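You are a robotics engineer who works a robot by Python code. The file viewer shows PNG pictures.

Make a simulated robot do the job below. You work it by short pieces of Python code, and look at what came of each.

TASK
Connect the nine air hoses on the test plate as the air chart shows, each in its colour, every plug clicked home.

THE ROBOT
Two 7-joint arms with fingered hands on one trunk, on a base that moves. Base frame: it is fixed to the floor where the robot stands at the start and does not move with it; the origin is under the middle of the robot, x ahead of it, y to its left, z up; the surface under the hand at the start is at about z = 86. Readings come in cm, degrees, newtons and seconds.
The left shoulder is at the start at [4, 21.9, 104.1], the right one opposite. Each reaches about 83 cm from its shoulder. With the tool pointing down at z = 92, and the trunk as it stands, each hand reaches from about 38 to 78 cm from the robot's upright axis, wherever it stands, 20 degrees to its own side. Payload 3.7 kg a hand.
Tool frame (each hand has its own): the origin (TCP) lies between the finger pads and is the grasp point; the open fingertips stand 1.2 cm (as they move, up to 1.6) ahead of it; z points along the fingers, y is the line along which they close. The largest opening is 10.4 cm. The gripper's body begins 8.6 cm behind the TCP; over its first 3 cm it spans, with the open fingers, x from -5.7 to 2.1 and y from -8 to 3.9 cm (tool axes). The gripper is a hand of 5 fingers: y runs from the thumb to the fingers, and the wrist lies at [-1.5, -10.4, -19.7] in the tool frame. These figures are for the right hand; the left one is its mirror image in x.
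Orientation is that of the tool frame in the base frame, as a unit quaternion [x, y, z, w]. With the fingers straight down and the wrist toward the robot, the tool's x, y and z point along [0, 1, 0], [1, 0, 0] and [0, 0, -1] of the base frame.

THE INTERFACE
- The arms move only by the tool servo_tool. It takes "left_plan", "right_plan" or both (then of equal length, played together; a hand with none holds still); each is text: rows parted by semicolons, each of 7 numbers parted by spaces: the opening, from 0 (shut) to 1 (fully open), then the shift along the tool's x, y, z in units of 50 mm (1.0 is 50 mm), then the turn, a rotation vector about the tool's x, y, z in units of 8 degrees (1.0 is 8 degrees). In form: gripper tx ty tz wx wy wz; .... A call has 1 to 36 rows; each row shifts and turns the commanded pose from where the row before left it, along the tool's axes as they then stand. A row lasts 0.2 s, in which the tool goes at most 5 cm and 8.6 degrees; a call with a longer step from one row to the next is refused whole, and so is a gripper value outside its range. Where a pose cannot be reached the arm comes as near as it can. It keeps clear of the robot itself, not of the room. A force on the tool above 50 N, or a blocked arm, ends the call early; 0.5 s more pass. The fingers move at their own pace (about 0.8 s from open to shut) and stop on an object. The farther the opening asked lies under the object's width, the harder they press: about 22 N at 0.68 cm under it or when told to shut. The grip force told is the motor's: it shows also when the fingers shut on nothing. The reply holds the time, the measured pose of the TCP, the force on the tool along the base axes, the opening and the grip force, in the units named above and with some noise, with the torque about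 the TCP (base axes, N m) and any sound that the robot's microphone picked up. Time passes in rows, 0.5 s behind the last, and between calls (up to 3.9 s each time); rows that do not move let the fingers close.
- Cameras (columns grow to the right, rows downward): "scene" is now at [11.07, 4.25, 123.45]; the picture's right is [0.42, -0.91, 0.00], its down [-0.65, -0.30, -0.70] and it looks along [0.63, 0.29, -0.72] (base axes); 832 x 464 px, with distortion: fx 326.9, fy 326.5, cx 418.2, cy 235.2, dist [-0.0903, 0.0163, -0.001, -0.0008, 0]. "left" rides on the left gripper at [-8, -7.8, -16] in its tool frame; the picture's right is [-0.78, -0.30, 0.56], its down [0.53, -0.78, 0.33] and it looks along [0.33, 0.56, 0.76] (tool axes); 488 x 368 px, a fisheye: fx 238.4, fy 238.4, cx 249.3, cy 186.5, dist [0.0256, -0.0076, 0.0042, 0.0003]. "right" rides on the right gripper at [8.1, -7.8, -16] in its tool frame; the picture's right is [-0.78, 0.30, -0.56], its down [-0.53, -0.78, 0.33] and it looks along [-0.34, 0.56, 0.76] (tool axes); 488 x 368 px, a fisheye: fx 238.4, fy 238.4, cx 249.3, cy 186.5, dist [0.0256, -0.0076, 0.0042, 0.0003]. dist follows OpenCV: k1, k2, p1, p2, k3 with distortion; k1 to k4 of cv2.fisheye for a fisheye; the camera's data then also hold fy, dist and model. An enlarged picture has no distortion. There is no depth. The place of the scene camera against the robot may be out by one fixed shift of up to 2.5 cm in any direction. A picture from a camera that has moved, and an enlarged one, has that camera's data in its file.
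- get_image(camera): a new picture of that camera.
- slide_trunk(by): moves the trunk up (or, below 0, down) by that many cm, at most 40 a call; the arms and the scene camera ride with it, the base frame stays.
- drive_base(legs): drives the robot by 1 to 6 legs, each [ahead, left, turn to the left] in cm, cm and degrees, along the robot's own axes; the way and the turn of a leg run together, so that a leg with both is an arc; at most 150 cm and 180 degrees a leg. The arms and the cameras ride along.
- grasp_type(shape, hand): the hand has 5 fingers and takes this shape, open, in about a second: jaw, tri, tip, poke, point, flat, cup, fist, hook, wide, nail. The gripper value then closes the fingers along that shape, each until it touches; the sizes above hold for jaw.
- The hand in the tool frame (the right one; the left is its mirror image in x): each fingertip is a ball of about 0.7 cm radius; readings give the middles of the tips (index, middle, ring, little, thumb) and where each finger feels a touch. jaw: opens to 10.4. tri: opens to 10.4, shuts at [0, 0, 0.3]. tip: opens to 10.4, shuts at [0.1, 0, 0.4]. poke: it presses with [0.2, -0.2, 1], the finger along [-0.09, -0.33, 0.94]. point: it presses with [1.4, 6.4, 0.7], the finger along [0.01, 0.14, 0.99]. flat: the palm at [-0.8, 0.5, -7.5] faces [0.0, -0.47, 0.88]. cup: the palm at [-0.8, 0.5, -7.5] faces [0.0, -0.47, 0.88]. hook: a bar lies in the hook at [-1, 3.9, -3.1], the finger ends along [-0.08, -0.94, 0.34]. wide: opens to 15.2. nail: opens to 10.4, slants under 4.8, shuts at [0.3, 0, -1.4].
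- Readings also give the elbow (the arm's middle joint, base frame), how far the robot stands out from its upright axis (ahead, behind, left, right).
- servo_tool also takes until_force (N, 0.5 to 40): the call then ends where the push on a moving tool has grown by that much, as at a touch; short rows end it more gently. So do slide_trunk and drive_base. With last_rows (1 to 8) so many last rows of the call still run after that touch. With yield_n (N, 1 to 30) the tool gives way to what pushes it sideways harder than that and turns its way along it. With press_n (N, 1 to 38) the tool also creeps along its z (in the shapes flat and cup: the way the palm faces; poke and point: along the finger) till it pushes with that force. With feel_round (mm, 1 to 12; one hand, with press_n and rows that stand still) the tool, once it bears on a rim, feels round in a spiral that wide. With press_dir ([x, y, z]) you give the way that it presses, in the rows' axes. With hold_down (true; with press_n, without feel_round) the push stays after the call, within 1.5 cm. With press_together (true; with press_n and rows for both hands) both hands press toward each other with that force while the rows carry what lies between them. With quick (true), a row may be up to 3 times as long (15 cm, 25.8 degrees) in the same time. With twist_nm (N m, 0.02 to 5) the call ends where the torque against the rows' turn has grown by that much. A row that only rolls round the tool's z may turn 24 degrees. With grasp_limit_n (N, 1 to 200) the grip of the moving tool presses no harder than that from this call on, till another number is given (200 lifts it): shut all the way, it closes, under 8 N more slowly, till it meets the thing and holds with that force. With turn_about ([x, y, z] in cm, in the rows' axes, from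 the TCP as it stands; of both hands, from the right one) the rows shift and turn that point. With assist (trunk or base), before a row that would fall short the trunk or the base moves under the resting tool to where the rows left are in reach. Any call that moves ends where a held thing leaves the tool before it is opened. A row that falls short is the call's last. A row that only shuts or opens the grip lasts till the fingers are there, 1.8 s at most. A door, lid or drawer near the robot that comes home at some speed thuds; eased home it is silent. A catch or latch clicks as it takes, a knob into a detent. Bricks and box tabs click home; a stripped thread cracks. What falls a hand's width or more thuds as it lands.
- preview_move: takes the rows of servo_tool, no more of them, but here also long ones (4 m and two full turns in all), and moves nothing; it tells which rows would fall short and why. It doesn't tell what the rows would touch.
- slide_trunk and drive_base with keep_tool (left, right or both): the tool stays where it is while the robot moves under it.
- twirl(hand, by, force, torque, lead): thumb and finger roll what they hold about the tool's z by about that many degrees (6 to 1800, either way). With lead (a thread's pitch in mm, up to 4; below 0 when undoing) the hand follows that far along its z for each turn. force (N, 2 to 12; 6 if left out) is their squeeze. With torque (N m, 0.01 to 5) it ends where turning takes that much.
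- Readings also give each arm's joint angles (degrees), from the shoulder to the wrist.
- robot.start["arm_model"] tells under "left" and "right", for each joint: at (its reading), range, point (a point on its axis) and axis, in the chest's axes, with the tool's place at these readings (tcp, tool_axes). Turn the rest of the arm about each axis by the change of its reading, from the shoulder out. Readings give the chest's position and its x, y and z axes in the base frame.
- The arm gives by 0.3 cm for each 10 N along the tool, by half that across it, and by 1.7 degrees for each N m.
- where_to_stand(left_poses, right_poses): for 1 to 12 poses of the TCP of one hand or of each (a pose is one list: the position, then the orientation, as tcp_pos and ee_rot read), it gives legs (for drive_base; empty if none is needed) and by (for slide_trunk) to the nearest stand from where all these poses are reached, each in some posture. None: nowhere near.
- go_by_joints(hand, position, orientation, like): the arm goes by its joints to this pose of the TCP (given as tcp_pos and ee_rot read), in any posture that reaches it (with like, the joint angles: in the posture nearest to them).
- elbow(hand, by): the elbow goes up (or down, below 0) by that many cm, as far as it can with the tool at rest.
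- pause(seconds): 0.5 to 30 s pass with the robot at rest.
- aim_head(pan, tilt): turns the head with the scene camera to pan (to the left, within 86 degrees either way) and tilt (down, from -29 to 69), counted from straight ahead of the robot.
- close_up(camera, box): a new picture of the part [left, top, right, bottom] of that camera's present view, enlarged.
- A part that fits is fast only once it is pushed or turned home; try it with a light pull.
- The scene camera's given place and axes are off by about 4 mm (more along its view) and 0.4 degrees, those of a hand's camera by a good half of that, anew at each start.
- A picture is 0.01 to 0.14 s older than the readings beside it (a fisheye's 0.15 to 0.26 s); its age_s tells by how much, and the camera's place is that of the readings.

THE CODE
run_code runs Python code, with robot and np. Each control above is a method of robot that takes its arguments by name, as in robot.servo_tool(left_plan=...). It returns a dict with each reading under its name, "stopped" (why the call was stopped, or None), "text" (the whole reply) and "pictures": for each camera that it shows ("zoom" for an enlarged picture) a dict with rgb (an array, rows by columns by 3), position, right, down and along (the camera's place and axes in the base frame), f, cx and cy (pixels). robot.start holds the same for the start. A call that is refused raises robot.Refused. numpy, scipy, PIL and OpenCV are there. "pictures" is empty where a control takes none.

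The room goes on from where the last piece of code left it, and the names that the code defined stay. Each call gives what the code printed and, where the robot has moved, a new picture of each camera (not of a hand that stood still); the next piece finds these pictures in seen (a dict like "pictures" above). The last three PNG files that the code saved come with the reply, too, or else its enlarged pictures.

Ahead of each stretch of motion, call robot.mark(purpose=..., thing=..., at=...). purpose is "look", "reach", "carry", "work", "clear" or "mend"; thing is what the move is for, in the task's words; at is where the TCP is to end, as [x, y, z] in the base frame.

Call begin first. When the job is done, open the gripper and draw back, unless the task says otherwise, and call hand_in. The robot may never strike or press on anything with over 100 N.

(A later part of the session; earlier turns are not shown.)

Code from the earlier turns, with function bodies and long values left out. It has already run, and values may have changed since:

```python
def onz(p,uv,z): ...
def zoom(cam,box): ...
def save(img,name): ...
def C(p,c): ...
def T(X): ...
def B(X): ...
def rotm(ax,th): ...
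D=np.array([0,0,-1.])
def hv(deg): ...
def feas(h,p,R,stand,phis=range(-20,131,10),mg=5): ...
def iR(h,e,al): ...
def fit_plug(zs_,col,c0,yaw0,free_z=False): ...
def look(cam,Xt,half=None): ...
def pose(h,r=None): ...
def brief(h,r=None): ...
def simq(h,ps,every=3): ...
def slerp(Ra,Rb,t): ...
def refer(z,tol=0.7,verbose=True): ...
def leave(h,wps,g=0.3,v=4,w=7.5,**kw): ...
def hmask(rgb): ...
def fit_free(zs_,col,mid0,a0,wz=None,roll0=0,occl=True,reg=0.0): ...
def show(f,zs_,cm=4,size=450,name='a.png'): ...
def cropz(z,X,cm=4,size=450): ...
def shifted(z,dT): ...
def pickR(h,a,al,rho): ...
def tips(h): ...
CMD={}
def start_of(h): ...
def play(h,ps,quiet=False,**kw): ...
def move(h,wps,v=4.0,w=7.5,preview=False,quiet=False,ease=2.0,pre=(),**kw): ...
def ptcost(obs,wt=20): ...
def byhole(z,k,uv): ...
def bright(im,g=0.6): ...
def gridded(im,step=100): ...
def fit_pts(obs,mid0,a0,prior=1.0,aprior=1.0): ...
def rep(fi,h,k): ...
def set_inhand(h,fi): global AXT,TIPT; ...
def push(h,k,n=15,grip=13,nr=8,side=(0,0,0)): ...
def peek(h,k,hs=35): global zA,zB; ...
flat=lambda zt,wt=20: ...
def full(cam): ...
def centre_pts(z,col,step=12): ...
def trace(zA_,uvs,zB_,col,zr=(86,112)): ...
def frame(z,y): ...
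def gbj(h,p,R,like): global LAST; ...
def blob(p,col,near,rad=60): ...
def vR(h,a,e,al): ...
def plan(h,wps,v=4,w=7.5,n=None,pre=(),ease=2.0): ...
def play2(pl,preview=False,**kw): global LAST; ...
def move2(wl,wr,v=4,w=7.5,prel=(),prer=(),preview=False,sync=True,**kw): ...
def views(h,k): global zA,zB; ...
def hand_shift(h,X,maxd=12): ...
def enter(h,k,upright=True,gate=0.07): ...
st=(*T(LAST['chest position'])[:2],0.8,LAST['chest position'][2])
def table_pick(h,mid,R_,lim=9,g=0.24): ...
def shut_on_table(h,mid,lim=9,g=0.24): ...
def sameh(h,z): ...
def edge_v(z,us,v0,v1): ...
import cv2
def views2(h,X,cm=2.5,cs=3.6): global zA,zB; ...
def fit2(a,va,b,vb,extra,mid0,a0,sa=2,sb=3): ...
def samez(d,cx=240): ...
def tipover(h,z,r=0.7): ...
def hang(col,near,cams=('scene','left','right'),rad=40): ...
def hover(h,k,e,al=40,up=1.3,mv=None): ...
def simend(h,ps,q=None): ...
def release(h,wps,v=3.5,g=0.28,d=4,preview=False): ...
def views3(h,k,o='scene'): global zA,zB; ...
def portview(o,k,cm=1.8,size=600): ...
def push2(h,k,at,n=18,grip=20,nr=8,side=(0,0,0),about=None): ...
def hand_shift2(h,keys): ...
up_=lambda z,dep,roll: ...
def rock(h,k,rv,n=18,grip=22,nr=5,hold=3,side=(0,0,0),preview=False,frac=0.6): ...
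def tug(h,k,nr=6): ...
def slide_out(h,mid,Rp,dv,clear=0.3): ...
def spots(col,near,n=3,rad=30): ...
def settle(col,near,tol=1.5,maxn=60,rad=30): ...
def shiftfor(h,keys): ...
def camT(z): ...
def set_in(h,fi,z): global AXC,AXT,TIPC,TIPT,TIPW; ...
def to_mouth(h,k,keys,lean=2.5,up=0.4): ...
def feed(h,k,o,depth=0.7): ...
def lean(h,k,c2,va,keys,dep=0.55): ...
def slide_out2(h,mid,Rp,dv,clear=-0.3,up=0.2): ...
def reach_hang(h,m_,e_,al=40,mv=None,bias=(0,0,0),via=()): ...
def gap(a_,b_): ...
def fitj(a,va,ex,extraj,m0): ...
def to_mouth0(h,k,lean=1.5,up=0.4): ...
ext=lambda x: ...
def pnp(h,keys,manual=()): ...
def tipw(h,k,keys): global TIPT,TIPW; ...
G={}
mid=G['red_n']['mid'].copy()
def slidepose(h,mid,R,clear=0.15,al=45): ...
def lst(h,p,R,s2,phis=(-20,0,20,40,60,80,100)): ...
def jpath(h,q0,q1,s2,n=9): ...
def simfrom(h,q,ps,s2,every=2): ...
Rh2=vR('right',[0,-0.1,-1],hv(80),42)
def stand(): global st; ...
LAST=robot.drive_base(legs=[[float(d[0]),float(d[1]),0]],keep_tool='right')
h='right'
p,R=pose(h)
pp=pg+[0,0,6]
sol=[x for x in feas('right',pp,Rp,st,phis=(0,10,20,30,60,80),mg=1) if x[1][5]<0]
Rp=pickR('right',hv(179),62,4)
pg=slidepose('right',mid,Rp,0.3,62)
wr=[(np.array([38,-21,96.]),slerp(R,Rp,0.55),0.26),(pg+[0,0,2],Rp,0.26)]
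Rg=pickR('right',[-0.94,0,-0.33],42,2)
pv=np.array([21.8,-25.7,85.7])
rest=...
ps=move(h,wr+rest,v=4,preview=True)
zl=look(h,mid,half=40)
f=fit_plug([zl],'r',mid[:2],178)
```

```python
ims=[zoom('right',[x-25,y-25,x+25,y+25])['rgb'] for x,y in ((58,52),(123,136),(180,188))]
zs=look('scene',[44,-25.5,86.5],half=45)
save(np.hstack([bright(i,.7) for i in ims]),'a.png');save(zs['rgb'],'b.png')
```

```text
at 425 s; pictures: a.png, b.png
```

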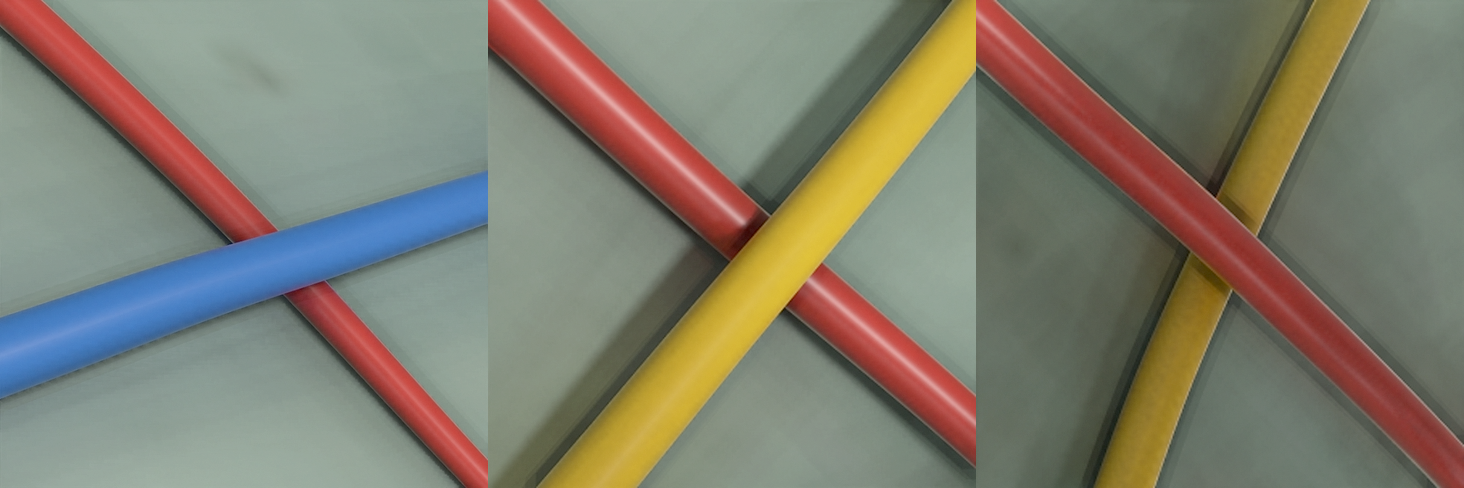

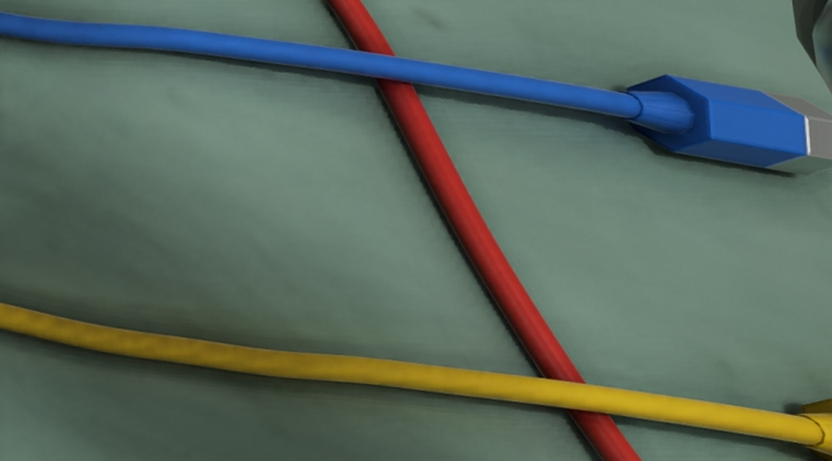

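```python
def n_(h,p,R,s2):
    o=[x[0] for x in feas(h,p,R,s2,phis=range(-10,131,10),mg=4) if x[1][5]<0]
    if not o: return '-'
    runs=[[o[0],o[0]]]
    for v in o[1:]:
        if v==runs[-1][1]+10: runs[-1][1]=v
        else: runs.append([v,v])
    return ','.join('%d..%d'%tuple(r_) for r_ in runs)
RpR=pickR('right',hv(-90),45,9);RgR=pickR('right',[0,-0.94,-0.33],42,3)
for s2 in [(2.3,17.7,0.8,120.5),(4,12,0.8,120.5),(4,8,0.8,120.5),(5,16,-8,120.5)]:
    print(s2,'\n pick',[n_('right',[u,v,87.6],RpR,s2) for u,v in ((47.5,-32),(41,-31),(47.5,-41.5),(41,-41.5),(28.2,-19))],'V',n_('right',[41,-41,85.6],RgR,s2),
      '\n valves',[n_('right',*hover('right',k_,e_,al,up=-1),s2) for k_ in ('3A','3B') for e_,al in ((70,28),(80,40))],
      '\n grip',[(k_,e_,al,n_('left',*hover('left',k_,e_,al,up=-1),s2)) for k_ in ('GC','GO') for e_ in (-30,-50) for al in (28,40)],
      '\n red',n_('right',[29.3,-25.7,87.6],Rp,s2),n_('right',pv,Rg,s2))
for s2 in [(6,31.5,1,120.5),(6,27,1,120.5),(6,24,1,120.5)]:
    print(s2,'\n pick',[n_('right',[u,v,87.6],RpR,s2) for u,v in ((35.6,-34),(28.2,-19),(28.2,-41.5))],
      '\n valves',[n_('right',*hover('right',k_,e_,al,up=-1),s2) for k_ in ('4A','4B') for e_,al in ((70,28),(80,40))],
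      '\n clamp',[(k_,e_,al,n_('left',*hover('left',k_,e_,al,up=-1),s2)) for k_ in ('C3C','C3O') for e_ in (-15,-35) for al in (28,40)])
```

```text
(2.3, 17.7, 0.8, 120.5) 
 pick ['-10..120', '-10..120', '-10..120', '-10..110', '-'] V -10..100 
 valves ['-10..130', '-10..130', '-10..130', '-10..130'] 
 grip [('GC', -30, 28, '-'), ('GC', -30, 40, '-'), ('GC', -50, 28, '-'), ('GC', -50, 40, '-'), ('GO', -30, 28, '-'), ('GO', -30, 40, '-'), ('GO', -50, 28, '-'), ('GO', -50, 40, '40..100')] 
 red 110..120 -10..-10,110..110
(4, 12, 0.8, 120.5) 
 pick ['-10..120', '-10..120', '-10..120', '-10..110', '-'] V -10..100 
 valves ['-10..130', '-10..130', '-10..130', '-10..130'] 
 grip [('GC', -30, 28, '-'), ('GC', -30, 40, '-'), ('GC', -50, 28, '-'), ('GC', -50, 40, '40..100'), ('GO', -30, 28, '-'), ('GO', -30, 40, '40..90'), ('GO', -50, 28, '30..130'), ('GO', -50, 40, '20..110')] 
 red 110..120 110..110
(4, 8, 0.8, 120.5) 
 pick ['-10..120', '-10..120', '-10..120', '-10..110', '-'] V -10..110 
 valves ['-10..130', '-10..130', '-10..130', '-10..130'] 
 grip [('GC', -30, 28, '-'), ('GC', -30, 40, '70..80'), ('GC', -50, 28, '40..120'), ('GC', -50, 40, '20..110'), ('GO', -30, 28, '30..120'), ('GO', -30, 40, '20..90'), ('GO', -50, 28, '20..130'), ('GO', -50, 40, '10..110')] 
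 red 110..120 110..120
(5, 16, -8, 120.5) 
 pick ['-10..120', '-10..120', '-10..120', '-10..120', '-'] V -10..110 
 valves ['-10..130', '-10..130', '-10..130', '-10..130'] 
 grip [('GC', -30, 28, '-'), ('GC', -30, 40, '-'), ('GC', -50, 28, '60..100'), ('GC', -50, 40, '30..110'), ('GO', -30, 28, '50..100'), ('GO', -30, 40, '40..80'), ('GO', -50, 28, '20..130'), ('GO', -50, 40, '10..100')] 
 red 110..120 110..120
(6, 31.5, 1, 120.5) 
 pick ['-10..90', '20..80', '-10..80'] 
 valves ['-10..130', '-10..110', '-10..130', '-10..120'] 
 clamp [('C3C', -15, 28, '-'), ('C3C', -15, 40, '-'), ('C3C', -35, 28, '-'), ('C3C', -35, 40, '-'), ('C3O', -15, 28, '-'), ('C3O', -15, 40, '-'), ('C3O', -35, 28, '-'), ('C3O', -35, 40, '-')]
(6, 27, 1, 120.5) 
 pick ['-10..90', '-', '-10..80'] 
 valves ['-10..130', '-10..120', '-10..130', '-10..120'] 
 clamp [('C3C', -15, 28, '-'), ('C3C', -15, 40, '-'), ('C3C', -35, 28, '-'), ('C3C', -35, 40, '-'), ('C3O', -15, 28, '-'), ('C3O', -15, 40, '-'), ('C3O', -35, 28, '50..100'), ('C3O', -35, 40, '30..90')]
(6, 24, 1, 120.5) 
 pick ['-10..90', '-', '-10..80'] 
 valves ['-10..130', '-10..120', '-10..130', '-10..120'] 
 clamp [('C3C', -15, 28, '-'), ('C3C', -15, 40, '-'), ('C3C', -35, 28, '-'), ('C3C', -35, 40, '50..90'), ('C3O', -15, 28, '-'), ('C3O', -15, 40, '-'), ('C3O', -35, 28, '30..120'), ('C3O', -35, 40, '20..90')]
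at 425 s; pictures: none, as the robot has not moved
```

```python
def elv(h,p,R,s2,phis=(20,40,60)): return [(x[0],x[2].round().astype(int).tolist()) for x in feas(h,p,R,s2,phis=phis,mg=3) if x[1][5]<0]
for s2 in [(6,15,-15,120.5),(6,14,-10,120.5),(6,17,-20,120.5),(7,15,-20,120.5)]:
    print(s2,'\n pick',[n_('right',[u,v,87.6],RpR,s2) for u,v in ((47.5,-32),(41,-31),(35.6,-34),(41,-41.5),(28.2,-19))],'V',n_('right',[41,-41,85.6],RgR,s2),elv('right',[41,-41,85.6],RgR,s2),
      '\n hold',[(n_('right',[u,v,129.5],iR('right',hv(e_),42),s2),elv('right',[u,v,129.5],iR('right',hv(e_),42),s2,(40,60))) for u,v,e_ in ((46,-12,70),(45,-6,75))],'grab',[n_('left',[45,v,94],iR('left',hv(-75),40),s2) for v in (-7,-1)],
      '\n valves',[n_('right',*hover('right',k_,e_,al,up=-1),s2) for k_ in ('3A','3B') for e_,al in ((70,28),(80,40))],
      '\n grip',[(k_,e_,al,n_('left',*hover('left',k_,e_,al,up=-1),s2)) for k_ in ('GC','GO') for e_ in (-40,-55) for al in (28,40)],
      '\n clamp',[(k_,e_,al,n_('left',*hover('left',k_,e_,al,up=-1),s2)) for k_ in ('C3C','C3O') for e_ in (-40,) for al in (28,40)],
      '\n red',n_('right',[29.3,-25.7,87.6],Rp,s2),n_('right',pv,Rg,s2))
```

```text
(6, 15, -15, 120.5) 
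 pick ['-10..120', '-10..120', '-10..120', '-10..120', '-'] V -10..120 [(20, [6, -20, 92]), (40, [2, -26, 95]), (60, [1, -32, 101])] 
 hold [('30..110', [(40, [21, -34, 118]), (60, [16, -37, 123])]), ('30..110', [(40, [25, -31, 118]), (60, [19, -35, 123])])] grab ['-10..100', '-10..100'] 
 valves ['30..130', '0..120', '10..130', '0..130'] 
 grip [('GC', -40, 28, '40..120'), ('GC', -40, 40, '20..90'), ('GC', -55, 28, '20..130'), ('GC', -55, 40, '10..100'), ('GO', -40, 28, '20..20,70..110'), ('GO', -40, 40, '10..80'), ('GO', -55, 28, '10..130'), ('GO', -55, 40, '0..100')] 
 clamp [('C3C', -40, 28, '0..10,80..100'), ('C3C', -40, 40, '-10..40,70..80,130..130'), ('C3O', -40, 28, '-10..10,80..100'), ('C3O', -40, 40, '-10..80,120..130')] 
 red 110..120 110..120
(6, 14, -10, 120.5) 
 pick ['-10..120', '-10..120', '-10..120', '-10..120', '-'] V -10..110 [(20, [6, -20, 91]), (40, [2, -26, 95]), (60, [1, -32, 100])] 
 hold [('30..90', [(40, [23, -35, 118]), (60, [17, -38, 124])]), ('30..100', [(40, [27, -33, 119]), (60, [21, -36, 124])])] grab ['0..100', '-10..100'] 
 valves ['0..130', '-10..130', '0..130', '-10..130'] 
 grip [('GC', -40, 28, '50..100'), ('GC', -40, 40, '30..90'), ('GC', -55, 28, '30..130'), ('GC', -55, 40, '10..100'), ('GO', -40, 28, '20..30,60..110'), ('GO', -40, 40, '10..90'), ('GO', -55, 28, '10..130'), ('GO', -55, 40, '0..100')] 
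 clamp [('C3C', -40, 28, '0..20,80..100'), ('C3C', -40, 40, '-10..80,130..130'), ('C3O', -40, 28, '-10..20,80..100'), ('C3O', -40, 40, '-10..90,130..130')] 
 red 110..120 110..120
(6, 17, -20, 120.5) 
 pick ['-10..130', '-10..120', '-10..120', '-10..120', '-'] V -10..120 [(20, [6, -19, 92]), (40, [2, -25, 96]), (60, [1, -30, 101])] 
 hold [('30..110', [(40, [19, -32, 118]), (60, [14, -35, 123])]), ('30..120', [(40, [22, -30, 118]), (60, [17, -33, 123])])] grab ['-10..100', '-10..90,130..130'] 
 valves ['-', '-', '20..130', '0..130'] 
 grip [('GC', -40, 28, '30..130'), ('GC', -40, 40, '20..80'), ('GC', -55, 28, '20..130'), ('GC', -55, 40, '10..100'), ('GO', -40, 28, '10..10,80..100'), ('GO', -40, 40, '10..40,70..80'), ('GO', -55, 28, '0..120'), ('GO', -55, 40, '0..90')] 
 clamp [('C3C', -40, 28, '0..10,90..90'), ('C3C', -40, 40, '-10..30,120..130'), ('C3O', -40, 28, '-10..10,90..90'), ('C3O', -40, 40, '-10..30,80..80,120..130')] 
 red 110..130 110..120
(7, 15, -20, 120.5) 
 pick ['-10..120', '-10..120', '-10..120', '-10..120', '-'] V -10..120 [(20, [6, -20, 92]), (40, [2, -26, 95]), (60, [1, -32, 101])] 
 hold [('30..110', [(40, [21, -33, 118]), (60, [15, -36, 123])]), ('30..120', [(40, [24, -31, 118]), (60, [18, -35, 123])])] grab ['-10..90', '-10..90,130..130'] 
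 valves ['-', '-', '20..130', '10..130'] 
 grip [('GC', -40, 28, '20..20,70..110'), ('GC', -40, 40, '10..80'), ('GC', -55, 28, '10..130'), ('GC', -55, 40, '0..90'), ('GO', -40, 28, '10..10,90..90'), ('GO', -40, 40, '0..30,80..80,130..130'), ('GO', -55, 28, '0..110'), ('GO', -55, 40, '0..90')] 
 clamp [('C3C', -40, 28, '-10..0,90..90'), ('C3C', -40, 40, '-10..30,120..130'), ('C3O', -40, 28, '-10..0,90..90'), ('C3O', -40, 40, '-10..30,120..130')] 
 red 110..130 110..120
at 425 s; pictures: none, as the robot has not moved
```

```python
mid=G['R1o']['mid'].copy();Rp=pickR('right',hv(-91),45,9);pg=slidepose('right',mid,Rp,0.3,45);pp=pg+[0,0,7]
sol=[x for x in feas('right',pp,Rp,st,phis=(0,20,40,60),mg=3) if x[1][5]<0];print([(x[0],x[1].round().tolist(),x[2].round().tolist()) for x in sol])
jpath(h,LAST['right_joint angles'],sol[1][1],st);jpath(h,LAST['right_joint angles'],sol[2][1],st)
s2=(5.8,14,-10,120.3);print(lst('right',pp,Rp,s2))
p,R=pose(h);ps=move(h,[(p+[1,0,5],R,0.28),(pp,Rp,0.3)],preview=True);simq(h,ps)
```

```text
[(0, [14.0, 16.0, 48.0, 107.0, 8.0, -66.0, -59.0], [19.0, -0.0, 91.0]), (20, [3.0, 27.0, 39.0, 107.0, 11.0, -63.0, -41.0], [13.0, -6.0, 93.0]), (40, [-8.0, 40.0, 32.0, 107.0, 13.0, -60.0, -22.0], [9.0, -12.0, 97.0]), (60, [-19.0, 53.0, 28.0, 107.0, 14.0, -56.0, -3.0], [6.0, -16.0, 102.0])]
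0.00 tcp [ 29. -26.  90.] el [ 12. -22. 120.] wrist [ 37. -14. 108.] cam [ 44. -17. 100.]
0.12 tcp [ 38. -21.  90.] el [ 15. -22. 117.] wrist [ 41. -10. 110.] cam [ 49. -10. 102.]
0.25 tcp [ 46. -17.  91.] el [ 18. -21. 114.] wrist [ 44.  -7. 112.] cam [ 51.  -3. 105.]
0.38 tcp [ 52. -13.  93.] el [ 19. -19. 110.] wrist [ 45.  -6. 113.] cam [ 51.   1. 107.]
0.50 tcp [ 56. -12.  96.] el [ 20. -17. 106.] wrist [ 46.  -6. 115.] cam [ 50.   2. 109.]
0.62 tcp [ 58. -13.  98.] el [ 20. -15. 102.] wrist [ 45.  -7. 115.] cam [ 49.   0. 109.]
0.75 tcp [ 58. -17.  99.] el [ 18. -12.  99.] wrist [ 43. -11. 114.] cam [ 48.  -4. 107.]
0.88 tcp [ 55. -24.  98.] el [16. -9. 95.] wrist [ 40. -15. 112.] cam [ 45.  -9. 104.]
1.00 tcp [ 48. -32.  95.] el [13. -6. 93.] wrist [ 35. -19. 108.] cam [ 39. -15.  99.]
0.00 tcp [ 29. -26.  90.] el [ 12. -22. 120.] wrist [ 37. -14. 108.] cam [ 44. -17. 100.]
0.12 tcp [ 37. -22.  90.] el [ 15. -22. 118.] wrist [ 40. -11. 109.] cam [ 48. -11. 101.]
0.25 tcp [ 43. -19.  90.] el [ 16. -21. 115.] wrist [ 43.  -9. 110.] cam [ 50.  -5. 103.]
0.38 tcp [ 49. -16.  91.] el [ 17. -20. 111.] wrist [ 44.  -7. 111.] cam [ 50.  -2. 104.]
0.50 tcp [ 52. -14.  92.] el [ 18. -19. 108.] wrist [ 44.  -7. 111.] cam [ 49.  -0. 105.]
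0.62 tcp [ 55. -15.  93.] el [ 17. -17. 105.] wrist [ 44.  -9. 112.] cam [ 48.  -1. 105.]
0.75 tcp [ 55. -19.  94.] el [ 15. -16. 101.] wrist [ 42. -11. 111.] cam [ 47.  -4. 104.]
0.88 tcp [ 53. -24.  95.] el [ 12. -14.  99.] wrist [ 40. -15. 110.] cam [ 44.  -9. 102.]
1.00 tcp [ 48. -32.  95.] el [  9. -12.  97.] wrist [ 35. -19. 108.] cam [ 39. -15.  99.]
-20 [15, -14, 21, 121, -22, -66, -54] el[17, -3, 91] | 0 [11, 2, 9, 121, -20, -73, -36] el[13, -11, 90] | 20 [10, 19, -2, 121, -16, -78, -18] el[11, -19, 91] | 40 [12, 35, -14, 121, -10, -82, 0] el[10, -27, 95] | 60 [21, 51, -31, 121, -3, -84, 18] el[11, -33, 101] | 80 [42, 63, -60, 121, 4, -84, 36] el[13, -37, 109] | 100 [81, 65, -105, 121, 10, -82, 54] el[16, -38, 117]
16 rows: ['every row is in reach', 'right fingertips at the last pose, as now bent (base frame): [[55.3, -19.8, 94.1], [55.4, -21.1, 95.4], [51.2, -18.8, 100.2], [51.0, -19.2, 101.4], [51.2, -21.2, 94.1]]']
0 True [  52.   92.  -76.  111.   54. -107.  106.] [ 12. -22. 119.]
3 True [  55.   92.  -72.  115.   47. -111.   95.] [ 12. -22. 120.]
6 True [  53.   92.  -74.  119.   34. -102.   82.] [ 12. -22. 120.]
9 True [ 51.  94. -75. 120.  22. -87.  70.] [ 11. -22. 120.]
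12 True [ 49.  97. -76. 115.  13. -64.  59.] [ 10. -22. 121.]
15 True [ 49.  98. -76. 107.   9. -47.  51.] [  9. -22. 121.]
at 425 s; pictures: scene
```

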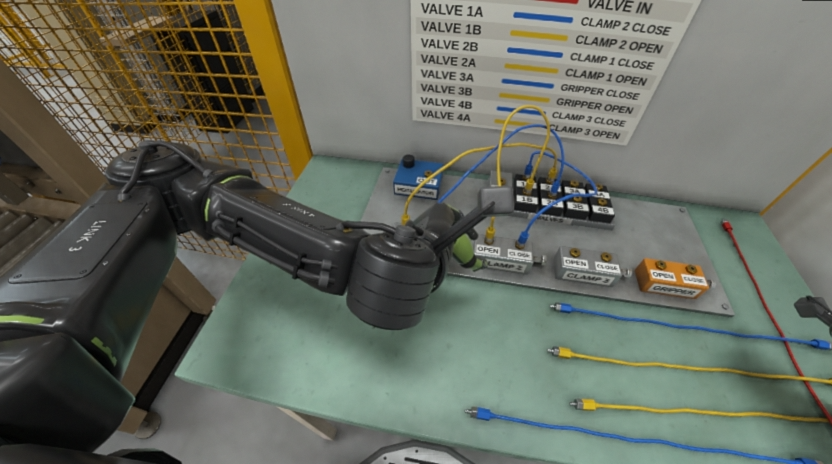

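```python
import inspect
s=full('scene');save(s['rgb'],'a.png');rr=full('right');save(rr['rgb'],'b.png');ll=full('left');save(ll['rgb'],'c.png')
```

```text
at 425 s; pictures: a.png, b.png, c.png
```

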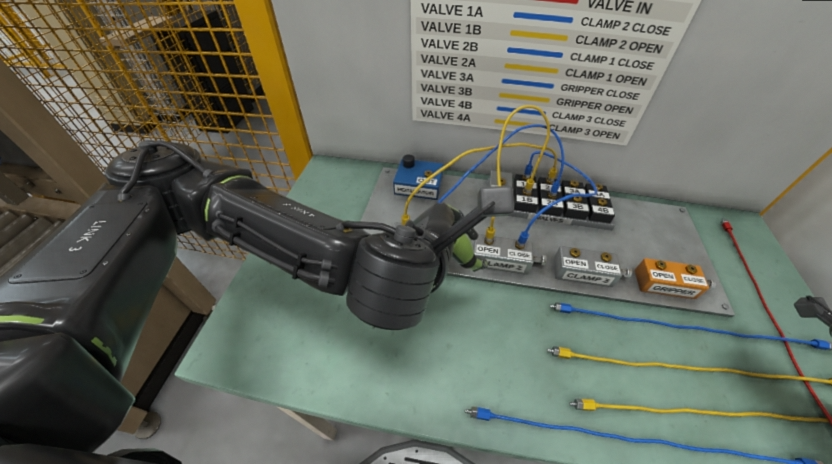

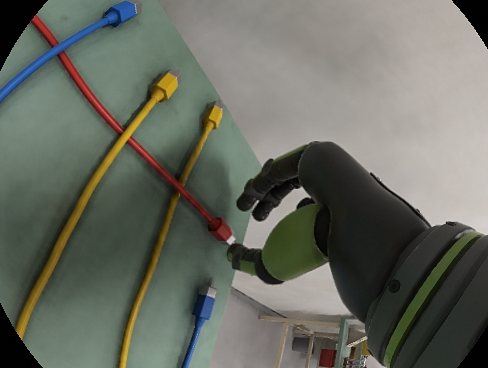

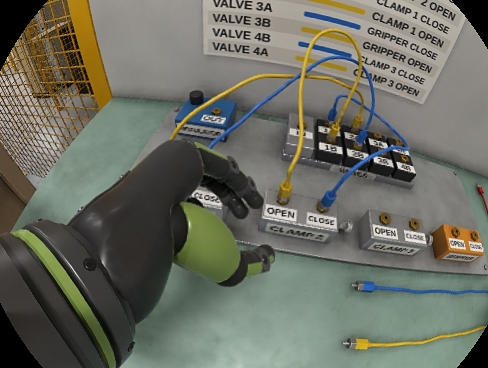

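```python
s2=(5.8,14,-10,120.2)
def pre_drive(p,R,s2):
    Rz=rotm([0,0,1],np.radians(st[2]-s2[2]));return Rz@(np.array(p)-[s2[0],s2[1],0])+[st[0],st[1],0],Rz@R
print(lst('right',pg,Rp,s2))
for zz in (100,104):
    p1,R1=pre_drive([pp[0],pp[1],zz],Rp,s2);print(p1,lst('right',p1,R1,st))
p,R=pose('right');print(p,LAST['right_joint angles'])
o=[x for x in feas('right',p1,R1,st,phis=(20,40,60),mg=2) if x[1][5]<0]
for x in o:
    print(x[0]);jpath('right',LAST['right_joint angles'],x[1],st)
```

```text
-20 [8, -15, 22, 114, -21, -53, -50] el[13, -2, 90] | 0 [4, 1, 9, 114, -22, -59, -30] el[10, -10, 89] | 20 [3, 17, -2, 114, -20, -66, -12] el[8, -18, 90] | 40 [6, 33, -15, 114, -17, -71, 6] el[8, -26, 94] | 60 [14, 47, -33, 114, -12, -76, 23] el[9, -32, 99] | 80 [34, 59, -61, 114, -6, -78, 41] el[12, -36, 106] | 100 [66, 61, -101, 114, 1, -79, 58] el[16, -37, 113]
[ 55.56  -5.36 100.  ] -20 [22, -14, 20, 125, -24, -76, -57] el[24, 17, 92] | 0 [18, 3, 9, 125, -19, -83, -39] el[22, 8, 91] | 20 [17, 20, -1, 125, -12, -88, -22] el[21, -1, 92] | 40 [20, 37, -13, 125, -4, -91, -4] el[21, -9, 97] | 60 [28, 53, -30, 125, 4, -91, 15] el[22, -15, 104] | 80 [52, 65, -61, 125, 12, -88, 33] el[23, -18, 112] | 100 [94, 67, -110, 125, 19, -83, 50] el[25, -19, 121]
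[ 55.56  -5.36 104.  ] -20 [29, -13, 19, 126, -26, -84, -59] el[27, 16, 94] | 0 [25, 4, 8, 126, -19, -91, -42] el[25, 7, 92] | 20 [24, 21, -2, 126, -10, -95, -24] el[24, -2, 94] | 40 [26, 38, -13, 126, 0, -97, -6] el[23, -9, 98] | 60 [35, 54, -30, 126, 10, -96, 13] el[23, -15, 105] | 80 [61, 66, -62, 126, 19, -91, 31] el[24, -18, 114] | 100 [105, 67, -113, 126, 26, -84, 48] el[25, -19, 123]
[ 29.39 -25.52  89.51] [51.2, 91.4, -76.7, 110.2, 53.0, -105.7, 106.2]
20
0.00 tcp [ 29. -26.  90.] el [ 12. -22. 120.] wrist [ 37. -14. 108.] cam [ 44. -17. 100.]
0.12 tcp [ 37. -21.  90.] el [ 16. -22. 117.] wrist [ 41.  -9. 108.] cam [ 48.  -8. 101.]
0.25 tcp [ 44. -15.  91.] el [ 19. -20. 114.] wrist [ 43.  -4. 110.] cam [ 49.  -0. 102.]
0.38 tcp [ 49. -10.  93.] el [ 21. -18. 110.] wrist [ 44.   1. 111.] cam [ 49.   6. 104.]
0.50 tcp [53. -6. 95.] el [ 23. -16. 106.] wrist [ 44.   4. 113.] cam [ 48.  10. 106.]
0.62 tcp [55. -3. 98.] el [ 24. -13. 103.] wrist [ 44.   6. 115.] cam [ 47.  12. 107.]
0.75 tcp [ 57.  -2. 101.] el [ 25.  -9. 100.] wrist [ 43.   7. 116.] cam [ 46.  13. 109.]
0.88 tcp [ 57.  -3. 103.] el [25. -6. 97.] wrist [ 42.   6. 117.] cam [ 45.  12. 109.]
1.00 tcp [ 56.  -5. 104.] el [24. -2. 94.] wrist [ 41.   5. 117.] cam [ 44.  10. 108.]
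40
0.00 tcp [ 29. -26.  90.] el [ 12. -22. 120.] wrist [ 37. -14. 108.] cam [ 44. -17. 100.]
0.12 tcp [ 36. -22.  90.] el [ 15. -22. 118.] wrist [ 40. -10. 108.] cam [ 47. -10. 101.]
0.25 tcp [ 41. -18.  91.] el [ 17. -21. 115.] wrist [ 42.  -6. 109.] cam [ 48.  -3. 102.]
0.38 tcp [ 46. -14.  92.] el [ 19. -20. 112.] wrist [ 43.  -2. 111.] cam [ 48.   2. 103.]
0.50 tcp [ 49. -10.  94.] el [ 21. -18. 110.] wrist [ 43.   1. 112.] cam [ 48.   6. 104.]
0.62 tcp [52. -7. 96.] el [ 22. -17. 107.] wrist [ 43.   3. 114.] cam [ 47.   9. 106.]
0.75 tcp [54. -5. 99.] el [ 23. -14. 104.] wrist [ 42.   5. 115.] cam [ 46.  10. 107.]
0.88 tcp [ 55.  -5. 102.] el [ 24. -12. 101.] wrist [ 42.   5. 116.] cam [ 45.  11. 108.]
1.00 tcp [ 56.  -5. 104.] el [23. -9. 99.] wrist [ 41.   5. 117.] cam [ 44.  10. 108.]
60
0.00 tcp [ 29. -26.  90.] el [ 12. -22. 120.] wrist [ 37. -14. 108.] cam [ 44. -17. 100.]
0.12 tcp [ 34. -23.  90.] el [ 14. -22. 118.] wrist [ 39. -11. 108.] cam [ 46. -12. 101.]
0.25 tcp [ 39. -20.  91.] el [ 16. -22. 117.] wrist [ 41.  -8. 109.] cam [ 48.  -6. 102.]
0.38 tcp [ 43. -17.  92.] el [ 18. -21. 115.] wrist [ 42.  -4. 110.] cam [ 48.  -1. 103.]
0.50 tcp [ 46. -14.  94.] el [ 19. -20. 113.] wrist [ 42.  -2. 112.] cam [ 47.   3. 104.]
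0.62 tcp [ 50. -11.  96.] el [ 20. -19. 111.] wrist [ 42.   1. 113.] cam [ 47.   6. 105.]
0.75 tcp [52. -9. 98.] el [ 22. -18. 109.] wrist [ 42.   3. 114.] cam [ 46.   8. 106.]
0.88 tcp [ 54.  -7. 101.] el [ 23. -17. 107.] wrist [ 42.   4. 116.] cam [ 45.   9. 107.]
1.00 tcp [ 56.  -5. 104.] el [ 23. -15. 105.] wrist [ 41.   5. 117.] cam [ 44.  10. 108.]
at 425 s; pictures: none, as the robot has not moved
```

```python
robot.mark(purpose='reach',thing='outer plug of a blue hose (valve 3A to gripper close)',at=B(pg).round(1).tolist())
p,R=pose('right');move('right',[(p+[3,2,7],R,0.3)],v=3,ease=1.5)
p1,R1=pre_drive([pp[0],pp[1],102],Rp,s2)
o=[x for x in feas('right',p1,R1,st,phis=(45,),mg=2) if x[1][5]<0][0]
gbj('right',p1,R1,o[1])
# arc leg
th=np.radians(s2[2]-st[2]);d=rotm([0,0,1],-np.radians(st[2]))@np.array([s2[0]-st[0],s2[1]-st[1],0]);print(d,np.degrees(th))
print(LAST['robot x, y, heading'],T([*LAST['robot x, y, heading'][:2],0]),T(LAST['chest position']))
print([l for l in LAST['text'].split('\n') if 'stands out' in l])
```

```text
t=429.2 right p=[ 32.58 -23.39  96.51] F=[-0.69 -0.36 -0.2 ] tq=[ 0.03  0.01 -0.03] w=3.0 gf=0.1 q=[ -22.  102.    2.  112.   66. -109.  108.] el=[ 15. -21. 125.] stop=None
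    ["right joints allow a turn about the tool's z of: [110.0, -170.0]"]
    err [-0.19 -0.13  0.  ] 0.28
t=431.7 right p=[ 55.63  -5.3  101.96] F=[-0.07 -0.8  -0.2 ] tq=[ 0.   -0.03 -0.01] w=3.0 gf=0.1 q=[ 34.  56. -32. 126.   9. -93.  16.] el=[ 23. -16. 105.] stop=None
[ -0.38 -17.46   0.  ] -11.04
[-1.36, 31.94, 13.5] [ 5.56 31.48  0.  ] [  6.02  31.58 119.76]
['stands out: [54.4, 31.9, 40.4, 55.5]']
at 432 s; pictures: scene, right
```

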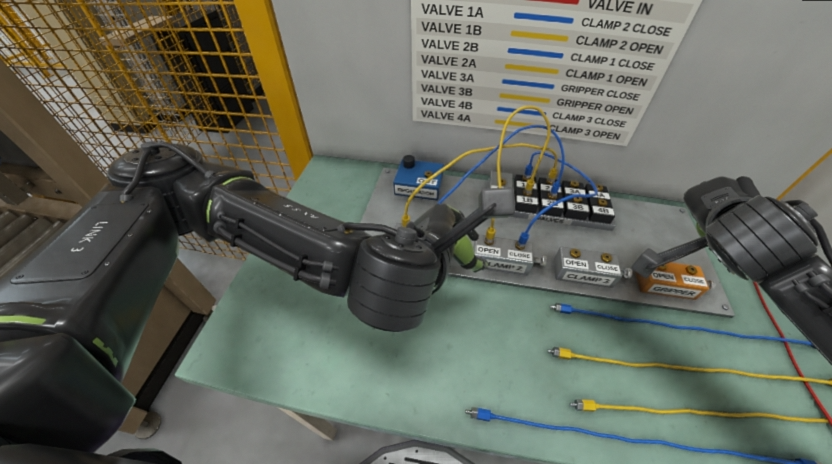

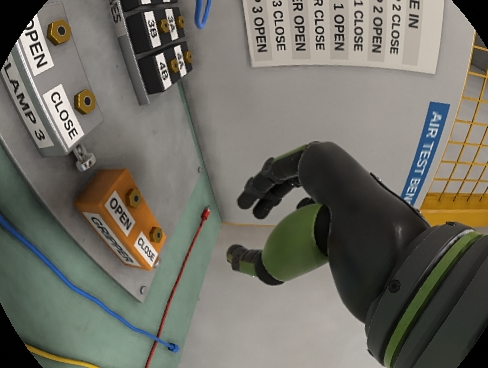

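```python
LAST=robot.drive_base(legs=[[0.8,-17.4,-11.0]]);CMD.clear();stand();brief('right');brief('left')
s=full('scene');save(s['rgb'],'a.png')
```

```text
stand [ 4.57 15.  ] (np.float64(5.33225463942323), np.float64(14.767273291313785), -10.36, np.float64(120.25))
t=433.7 right p=[ 46.75 -31.13 101.95] F=[ 0.5  -0.52  0.  ] tq=[-0.01 -0.03 -0.02] w=3.0 gf=0.0 q=[ 34.  56. -32. 126.   9. -93.  16.] el=[ 12. -34. 105.] stop=None
t=433.7 left p=[ 44.99   6.08 100.  ] F=[-0.36  0.69 -0.6 ] tq=[ 0.    0.05 -0.01] w=3.14 gf=0.1 q=[ 78.  27. -92. 136.  24. -96. 146.] el=[ 43.  43. 113.] stop=None
at 434 s; pictures: scene, right, left, a.png
```

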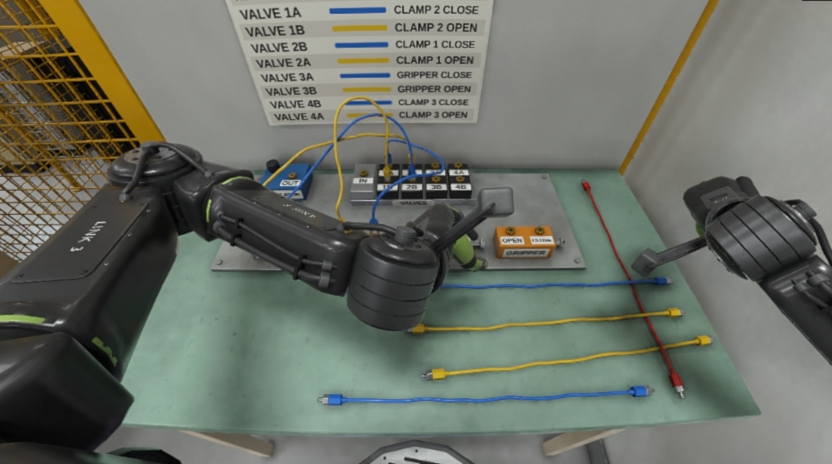

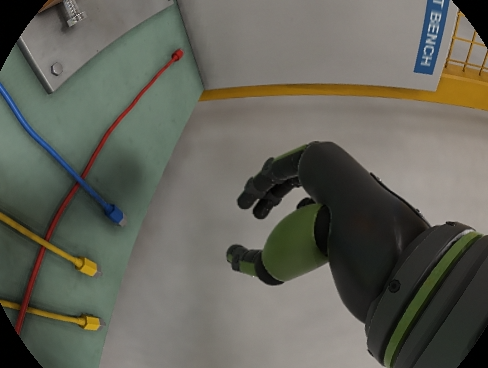

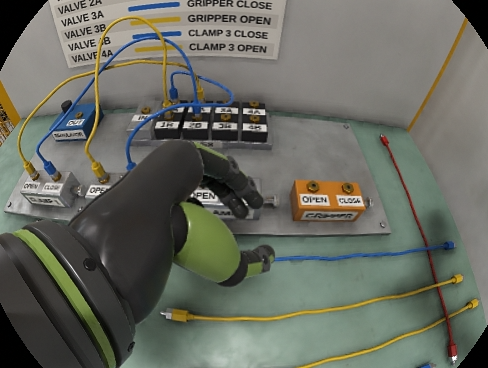

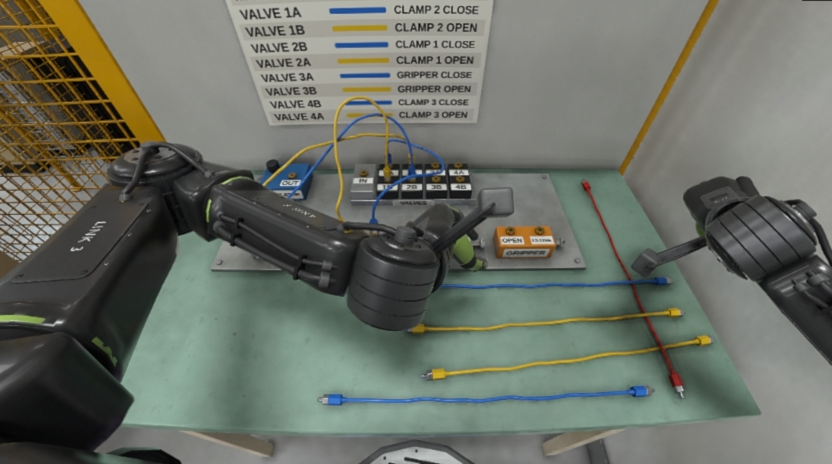

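```python
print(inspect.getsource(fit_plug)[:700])
zr=look('right',mid,half=36);zs=refer(look('scene',mid,half=45))
f1=fit_plug([zr],'blue',mid,-91);f2=fit_plug([zs],'blue',mid,-91);print(f1['mid'],f1['yaw'],f2['mid'],f2['yaw'])
show(f1,[zr,zs])
rr=full('right');s=full('scene')
for uv in [(150,203),(135,250),(120,300),(170,150)]: print(T(onz(rr,uv,86)))
for uv in [(676,262),(700,306),(730,360)]: print(T(onz(s,uv,86)))
save(cv2.resize(rr['rgb'],None,fx=2,fy=2),'b.png')
```

```text
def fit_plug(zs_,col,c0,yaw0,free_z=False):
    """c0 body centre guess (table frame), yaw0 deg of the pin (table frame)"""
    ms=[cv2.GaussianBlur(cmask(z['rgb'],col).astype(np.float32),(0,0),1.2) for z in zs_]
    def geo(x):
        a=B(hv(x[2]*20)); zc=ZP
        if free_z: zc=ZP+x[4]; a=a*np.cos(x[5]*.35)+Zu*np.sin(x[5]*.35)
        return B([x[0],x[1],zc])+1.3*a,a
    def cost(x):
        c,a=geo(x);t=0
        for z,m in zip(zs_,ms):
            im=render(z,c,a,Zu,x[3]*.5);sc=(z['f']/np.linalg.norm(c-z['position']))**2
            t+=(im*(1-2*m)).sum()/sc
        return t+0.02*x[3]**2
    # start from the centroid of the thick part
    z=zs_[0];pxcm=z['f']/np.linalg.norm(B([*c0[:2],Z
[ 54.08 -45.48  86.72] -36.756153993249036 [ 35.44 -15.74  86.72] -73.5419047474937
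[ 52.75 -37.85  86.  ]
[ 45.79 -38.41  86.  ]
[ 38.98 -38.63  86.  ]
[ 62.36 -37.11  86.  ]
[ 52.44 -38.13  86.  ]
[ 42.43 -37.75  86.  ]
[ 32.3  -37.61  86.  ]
at 434 s; pictures: a.png, b.png
```

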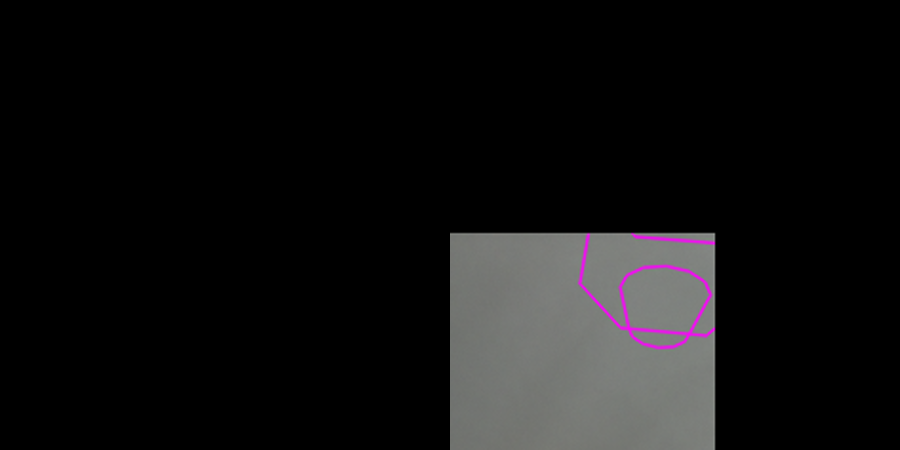

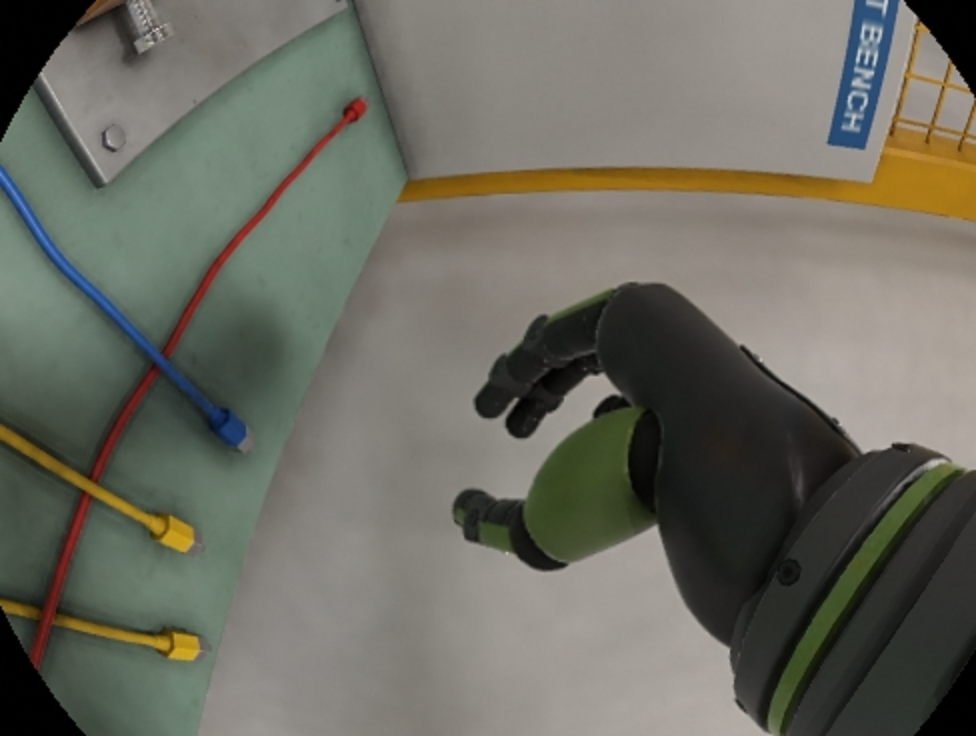

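```python
save(np.hstack([cropz(zr,B(mid),4,450)['rgb'],cropz(zs,B(mid),4,450)['rgb']]),'a.png')
```

```text
at 434 s; pictures: a.png
```

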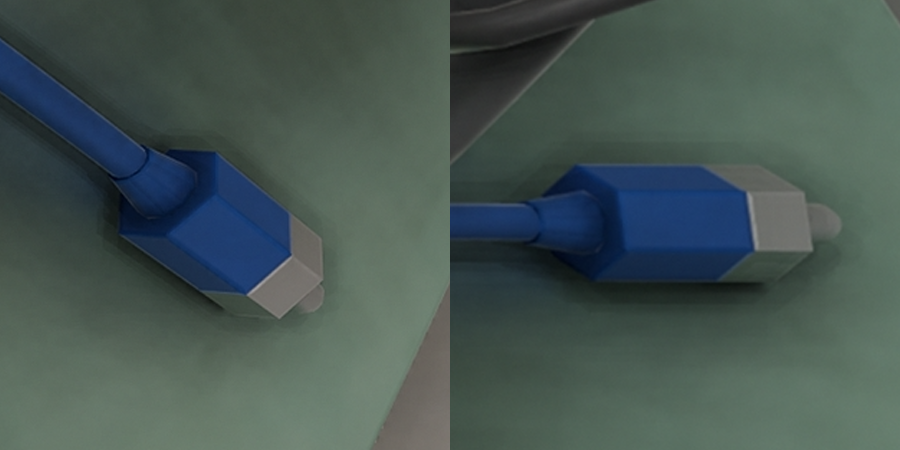

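```python
f1=fit_plug([zr],'b',mid,-91);f2=fit_plug([zs],'b',mid,-91);print(f1['mid'],f1['yaw'],f2['mid'],f2['yaw'])
show(f1,[zr,zs])
mid=(f1['mid']+f2['mid'])/2;yaw=(f1['yaw']+f2['yaw'])/2
Rp=pickR('right',hv(yaw),45,9);pg=slidepose('right',mid,Rp,2.0);print(pg)
ps=move('right',[(pg,Rp,0.3)],v=3,preview=True);simq('right',ps)
# the later poses
pe=np.array([mid[0],-38.2-2.8,87.4]);Rv=pickR('right',hv(yaw)*np.cos(.35)+D*np.sin(.35),42,3)
print(lst('right',pe,Rp,st));print(lst('right',np.array([mid[0],-40.2,85.6]),Rv,st))
```

```text
[ 47.4  -32.18  86.72] -90.06288742920091 [ 47.57 -32.09  86.72] -90.61265740853341
[ 47.49 -31.68  89.3 ]
7 rows: ['every row is in reach', 'right fingertips at the last pose, as now bent (base frame): [[55.6, -19.8, 88.8], [55.6, -21.1, 90.0], [51.3, -18.9, 94.8], [51.1, -19.2, 96.0], [51.2, -21.3, 88.8]]']
0 True [ 33.  56. -33. 126.   8. -92.  16.] [ 12. -35. 105.]
3 True [ 25.  55. -36. 121.  -0. -83.  22.] [ 10. -34. 103.]
6 True [ 21.  53. -39. 115.  -6. -77.  26.] [  9. -33. 102.]
-20 [19, -8, 37, 103, -5, -52, -66] el[17, -7, 91] | 0 [11, 5, 24, 103, -6, -53, -46] el[12, -13, 90] | 20 [7, 19, 12, 103, -6, -55, -26] el[9, -19, 91] | 40 [5, 34, -1, 103, -5, -57, -7] el[6, -26, 94] | 60 [8, 49, -16, 103, -4, -58, 13] el[6, -32, 100] | 80 [21, 63, -40, 103, -2, -59, 32] el[7, -36, 106] | 100 [54, 70, -84, 103, 0, -59, 51] el[10, -38, 113]
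-20 [26, -3, 40, 98, -2, -71, -62] el[20, -10, 92] | 0 [18, 9, 26, 98, 5, -71, -45] el[15, -15, 91] | 20 [13, 23, 14, 98, 12, -68, -29] el[11, -22, 92] | 40 [11, 37, 1, 98, 18, -64, -12] el[8, -28, 96] | 60 [13, 52, -14, 98, 22, -59, 4] el[7, -33, 101] | 80 [25, 65, -38, 98, 25, -53, 22] el[8, -37, 108] | 100 [60, 72, -85, 98, 26, -46, 40] el[10, -38, 115]
at 434 s; pictures: scene, a.png
```

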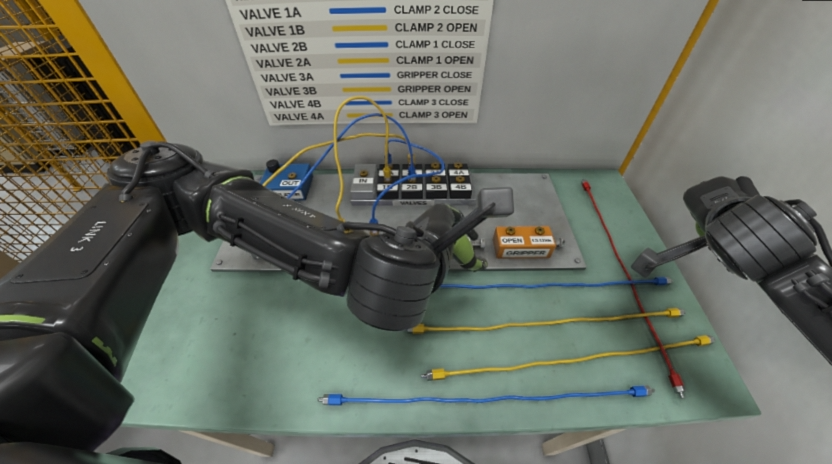

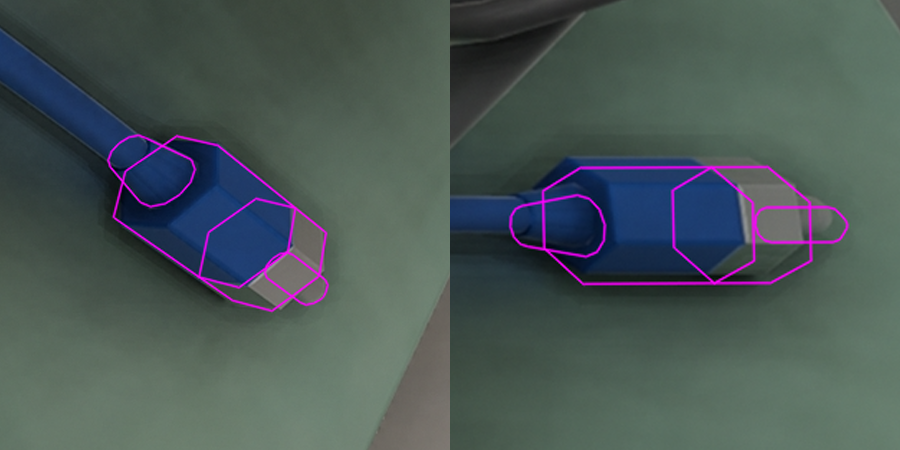

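```python
robot.mark(purpose='reach',thing='outer plug of a blue hose',at=B(slidepose('right',mid,Rp,0)).round(1).tolist())
move('right',[(pg,Rp,0.3)],v=3)
ok=slide_out2('right',mid,Rp,None);print(ok)
zl=look('right',mid,half=40);save(tipover('right',samez(zl)),'b.png')
```

```text
t=435.4 right p=[ 47.46 -31.5   89.42] F=[0.31 0.03 0.2 ] tq=[ 0.01 -0.02  0.04] w=3.0 gf=0.2 q=[ 20.  53. -38. 116.  -6. -77.  25.] el=[  9. -33. 101.] stop=None
    ["right joints allow a turn about the tool's z of: [200.0, -240.0]"]
    err [ 0.03 -0.18 -0.12] 0.29
t=437.1 right p=[ 47.62 -31.84  87.42] F=[0.79 0.34 0.9 ] tq=[ 0.02 -0.    0.02] w=3.14 gf=0.0 q=[ 20.  52. -39. 113.  -8. -74.  28.] el=[  9. -33. 101.] stop=stopped in row 5 (right hand): the force on the tool changed by as much as was asked; the commanded pose now lies on the row's line, as far along as the tool got
    ['right_touch: [-, -, -, -, [0.25, -2.6, 1.25]]', "right joints allow a turn about the tool's z of: [190.0, -240.0]", "stopped in row 5 (right hand): the force on the tool changed by as much as was asked; the commanded pose now lies on the row's line, as far along as the tool got"]
    err [-0.11  0.02 -0.51] 0.29
[[ 50.07 -31.51  86.91]
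 [ 49.65 -32.77  88.16]
 [ 45.36 -32.01  86.75]]
t=438.8 right p=[ 47.66 -31.64  87.79] F=[-0.13 -0.59  1.1 ] tq=[0.01 0.02 0.  ] w=0.86 gf=2.4 q=[ 20.  53. -39. 113.  -8. -75.  28.] el=[  9. -33. 102.] stop=None
    ['right_touch: [-, [-0.55, 0.29, 1.07], -, -, [0.4, -0.95, 0.59]]', "right joints allow a turn about the tool's z of: [190.0, -240.0]"]
    err [-0.03 -0.2  -0.17] 0.16
[[ 48.82 -31.24  86.99]
 [ 48.05 -32.52  88.24]
 [ 46.1  -31.91  87.3 ]] [[0.97, 1.02, 0.4], [-0.89, 0.47, 0.35], [-2.55, -0.71, -5.49], [-3.59, -0.77, -6.23], [-0.03, -1.61, 0.37]]
True
at 439 s; pictures: scene, right, b.png
```

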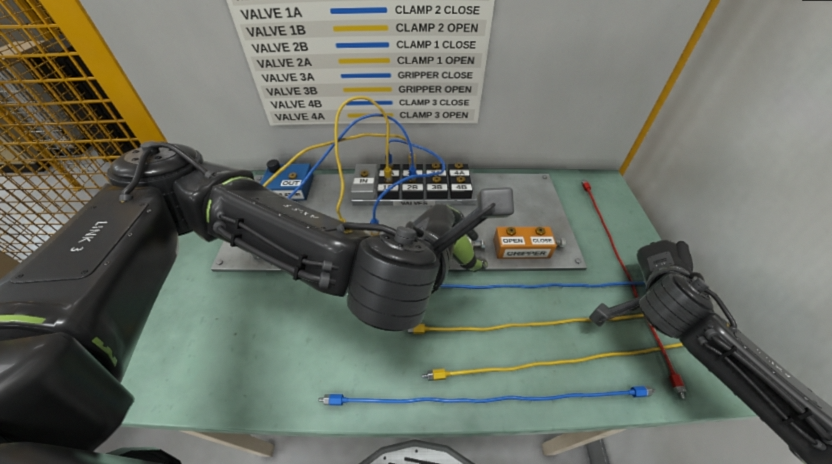

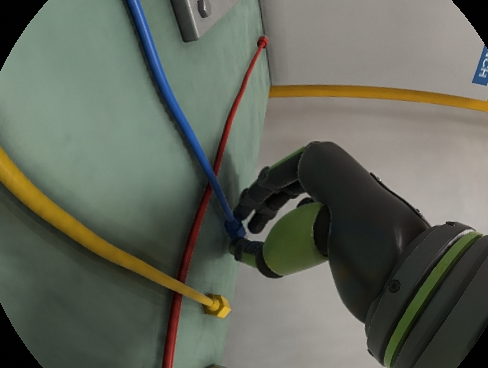

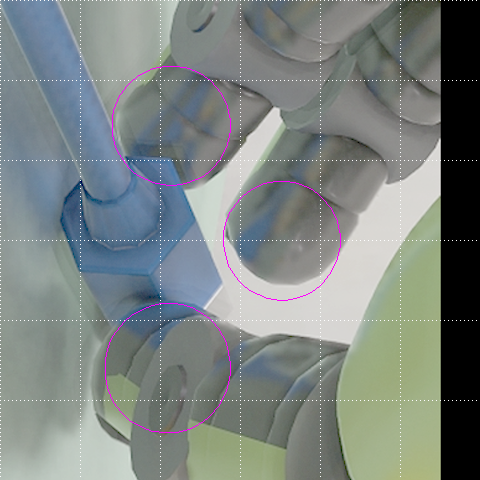

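```python
pc,Rc=start_of('right');q=np.array([pc[0],-41.0,pc[2]])
robot.mark(purpose='carry',thing='blue plug to the table edge',at=B(q).round(1).tolist())
move('right',[(q,Rc,0)],v=1.5,ease=2)
a,b=views2('right',[pc[0],-40.5,85.4])
```

```text
t=441.1 right p=[ 47.4  -40.41  87.88] F=[ 0.01 -0.41  0.  ] tq=[ 0.02  0.01 -0.01] w=0.0 gf=0.6 q=[ 18.  62. -34. 105.  -1. -60.  28.] el=[  7. -35. 105.] stop=stopped in row 9 (right hand): the held thing left the tool; the commanded pose is now the measured one
    ["right joints allow a turn about the tool's z of: [200.0, -210.0]", 'stopped in row 9 (right hand): the held thing left the tool; the commanded pose is now the measured one']
    err [ 0.23 -0.59 -0.26] 0.0
at 441 s; pictures: scene, right, a.png
```

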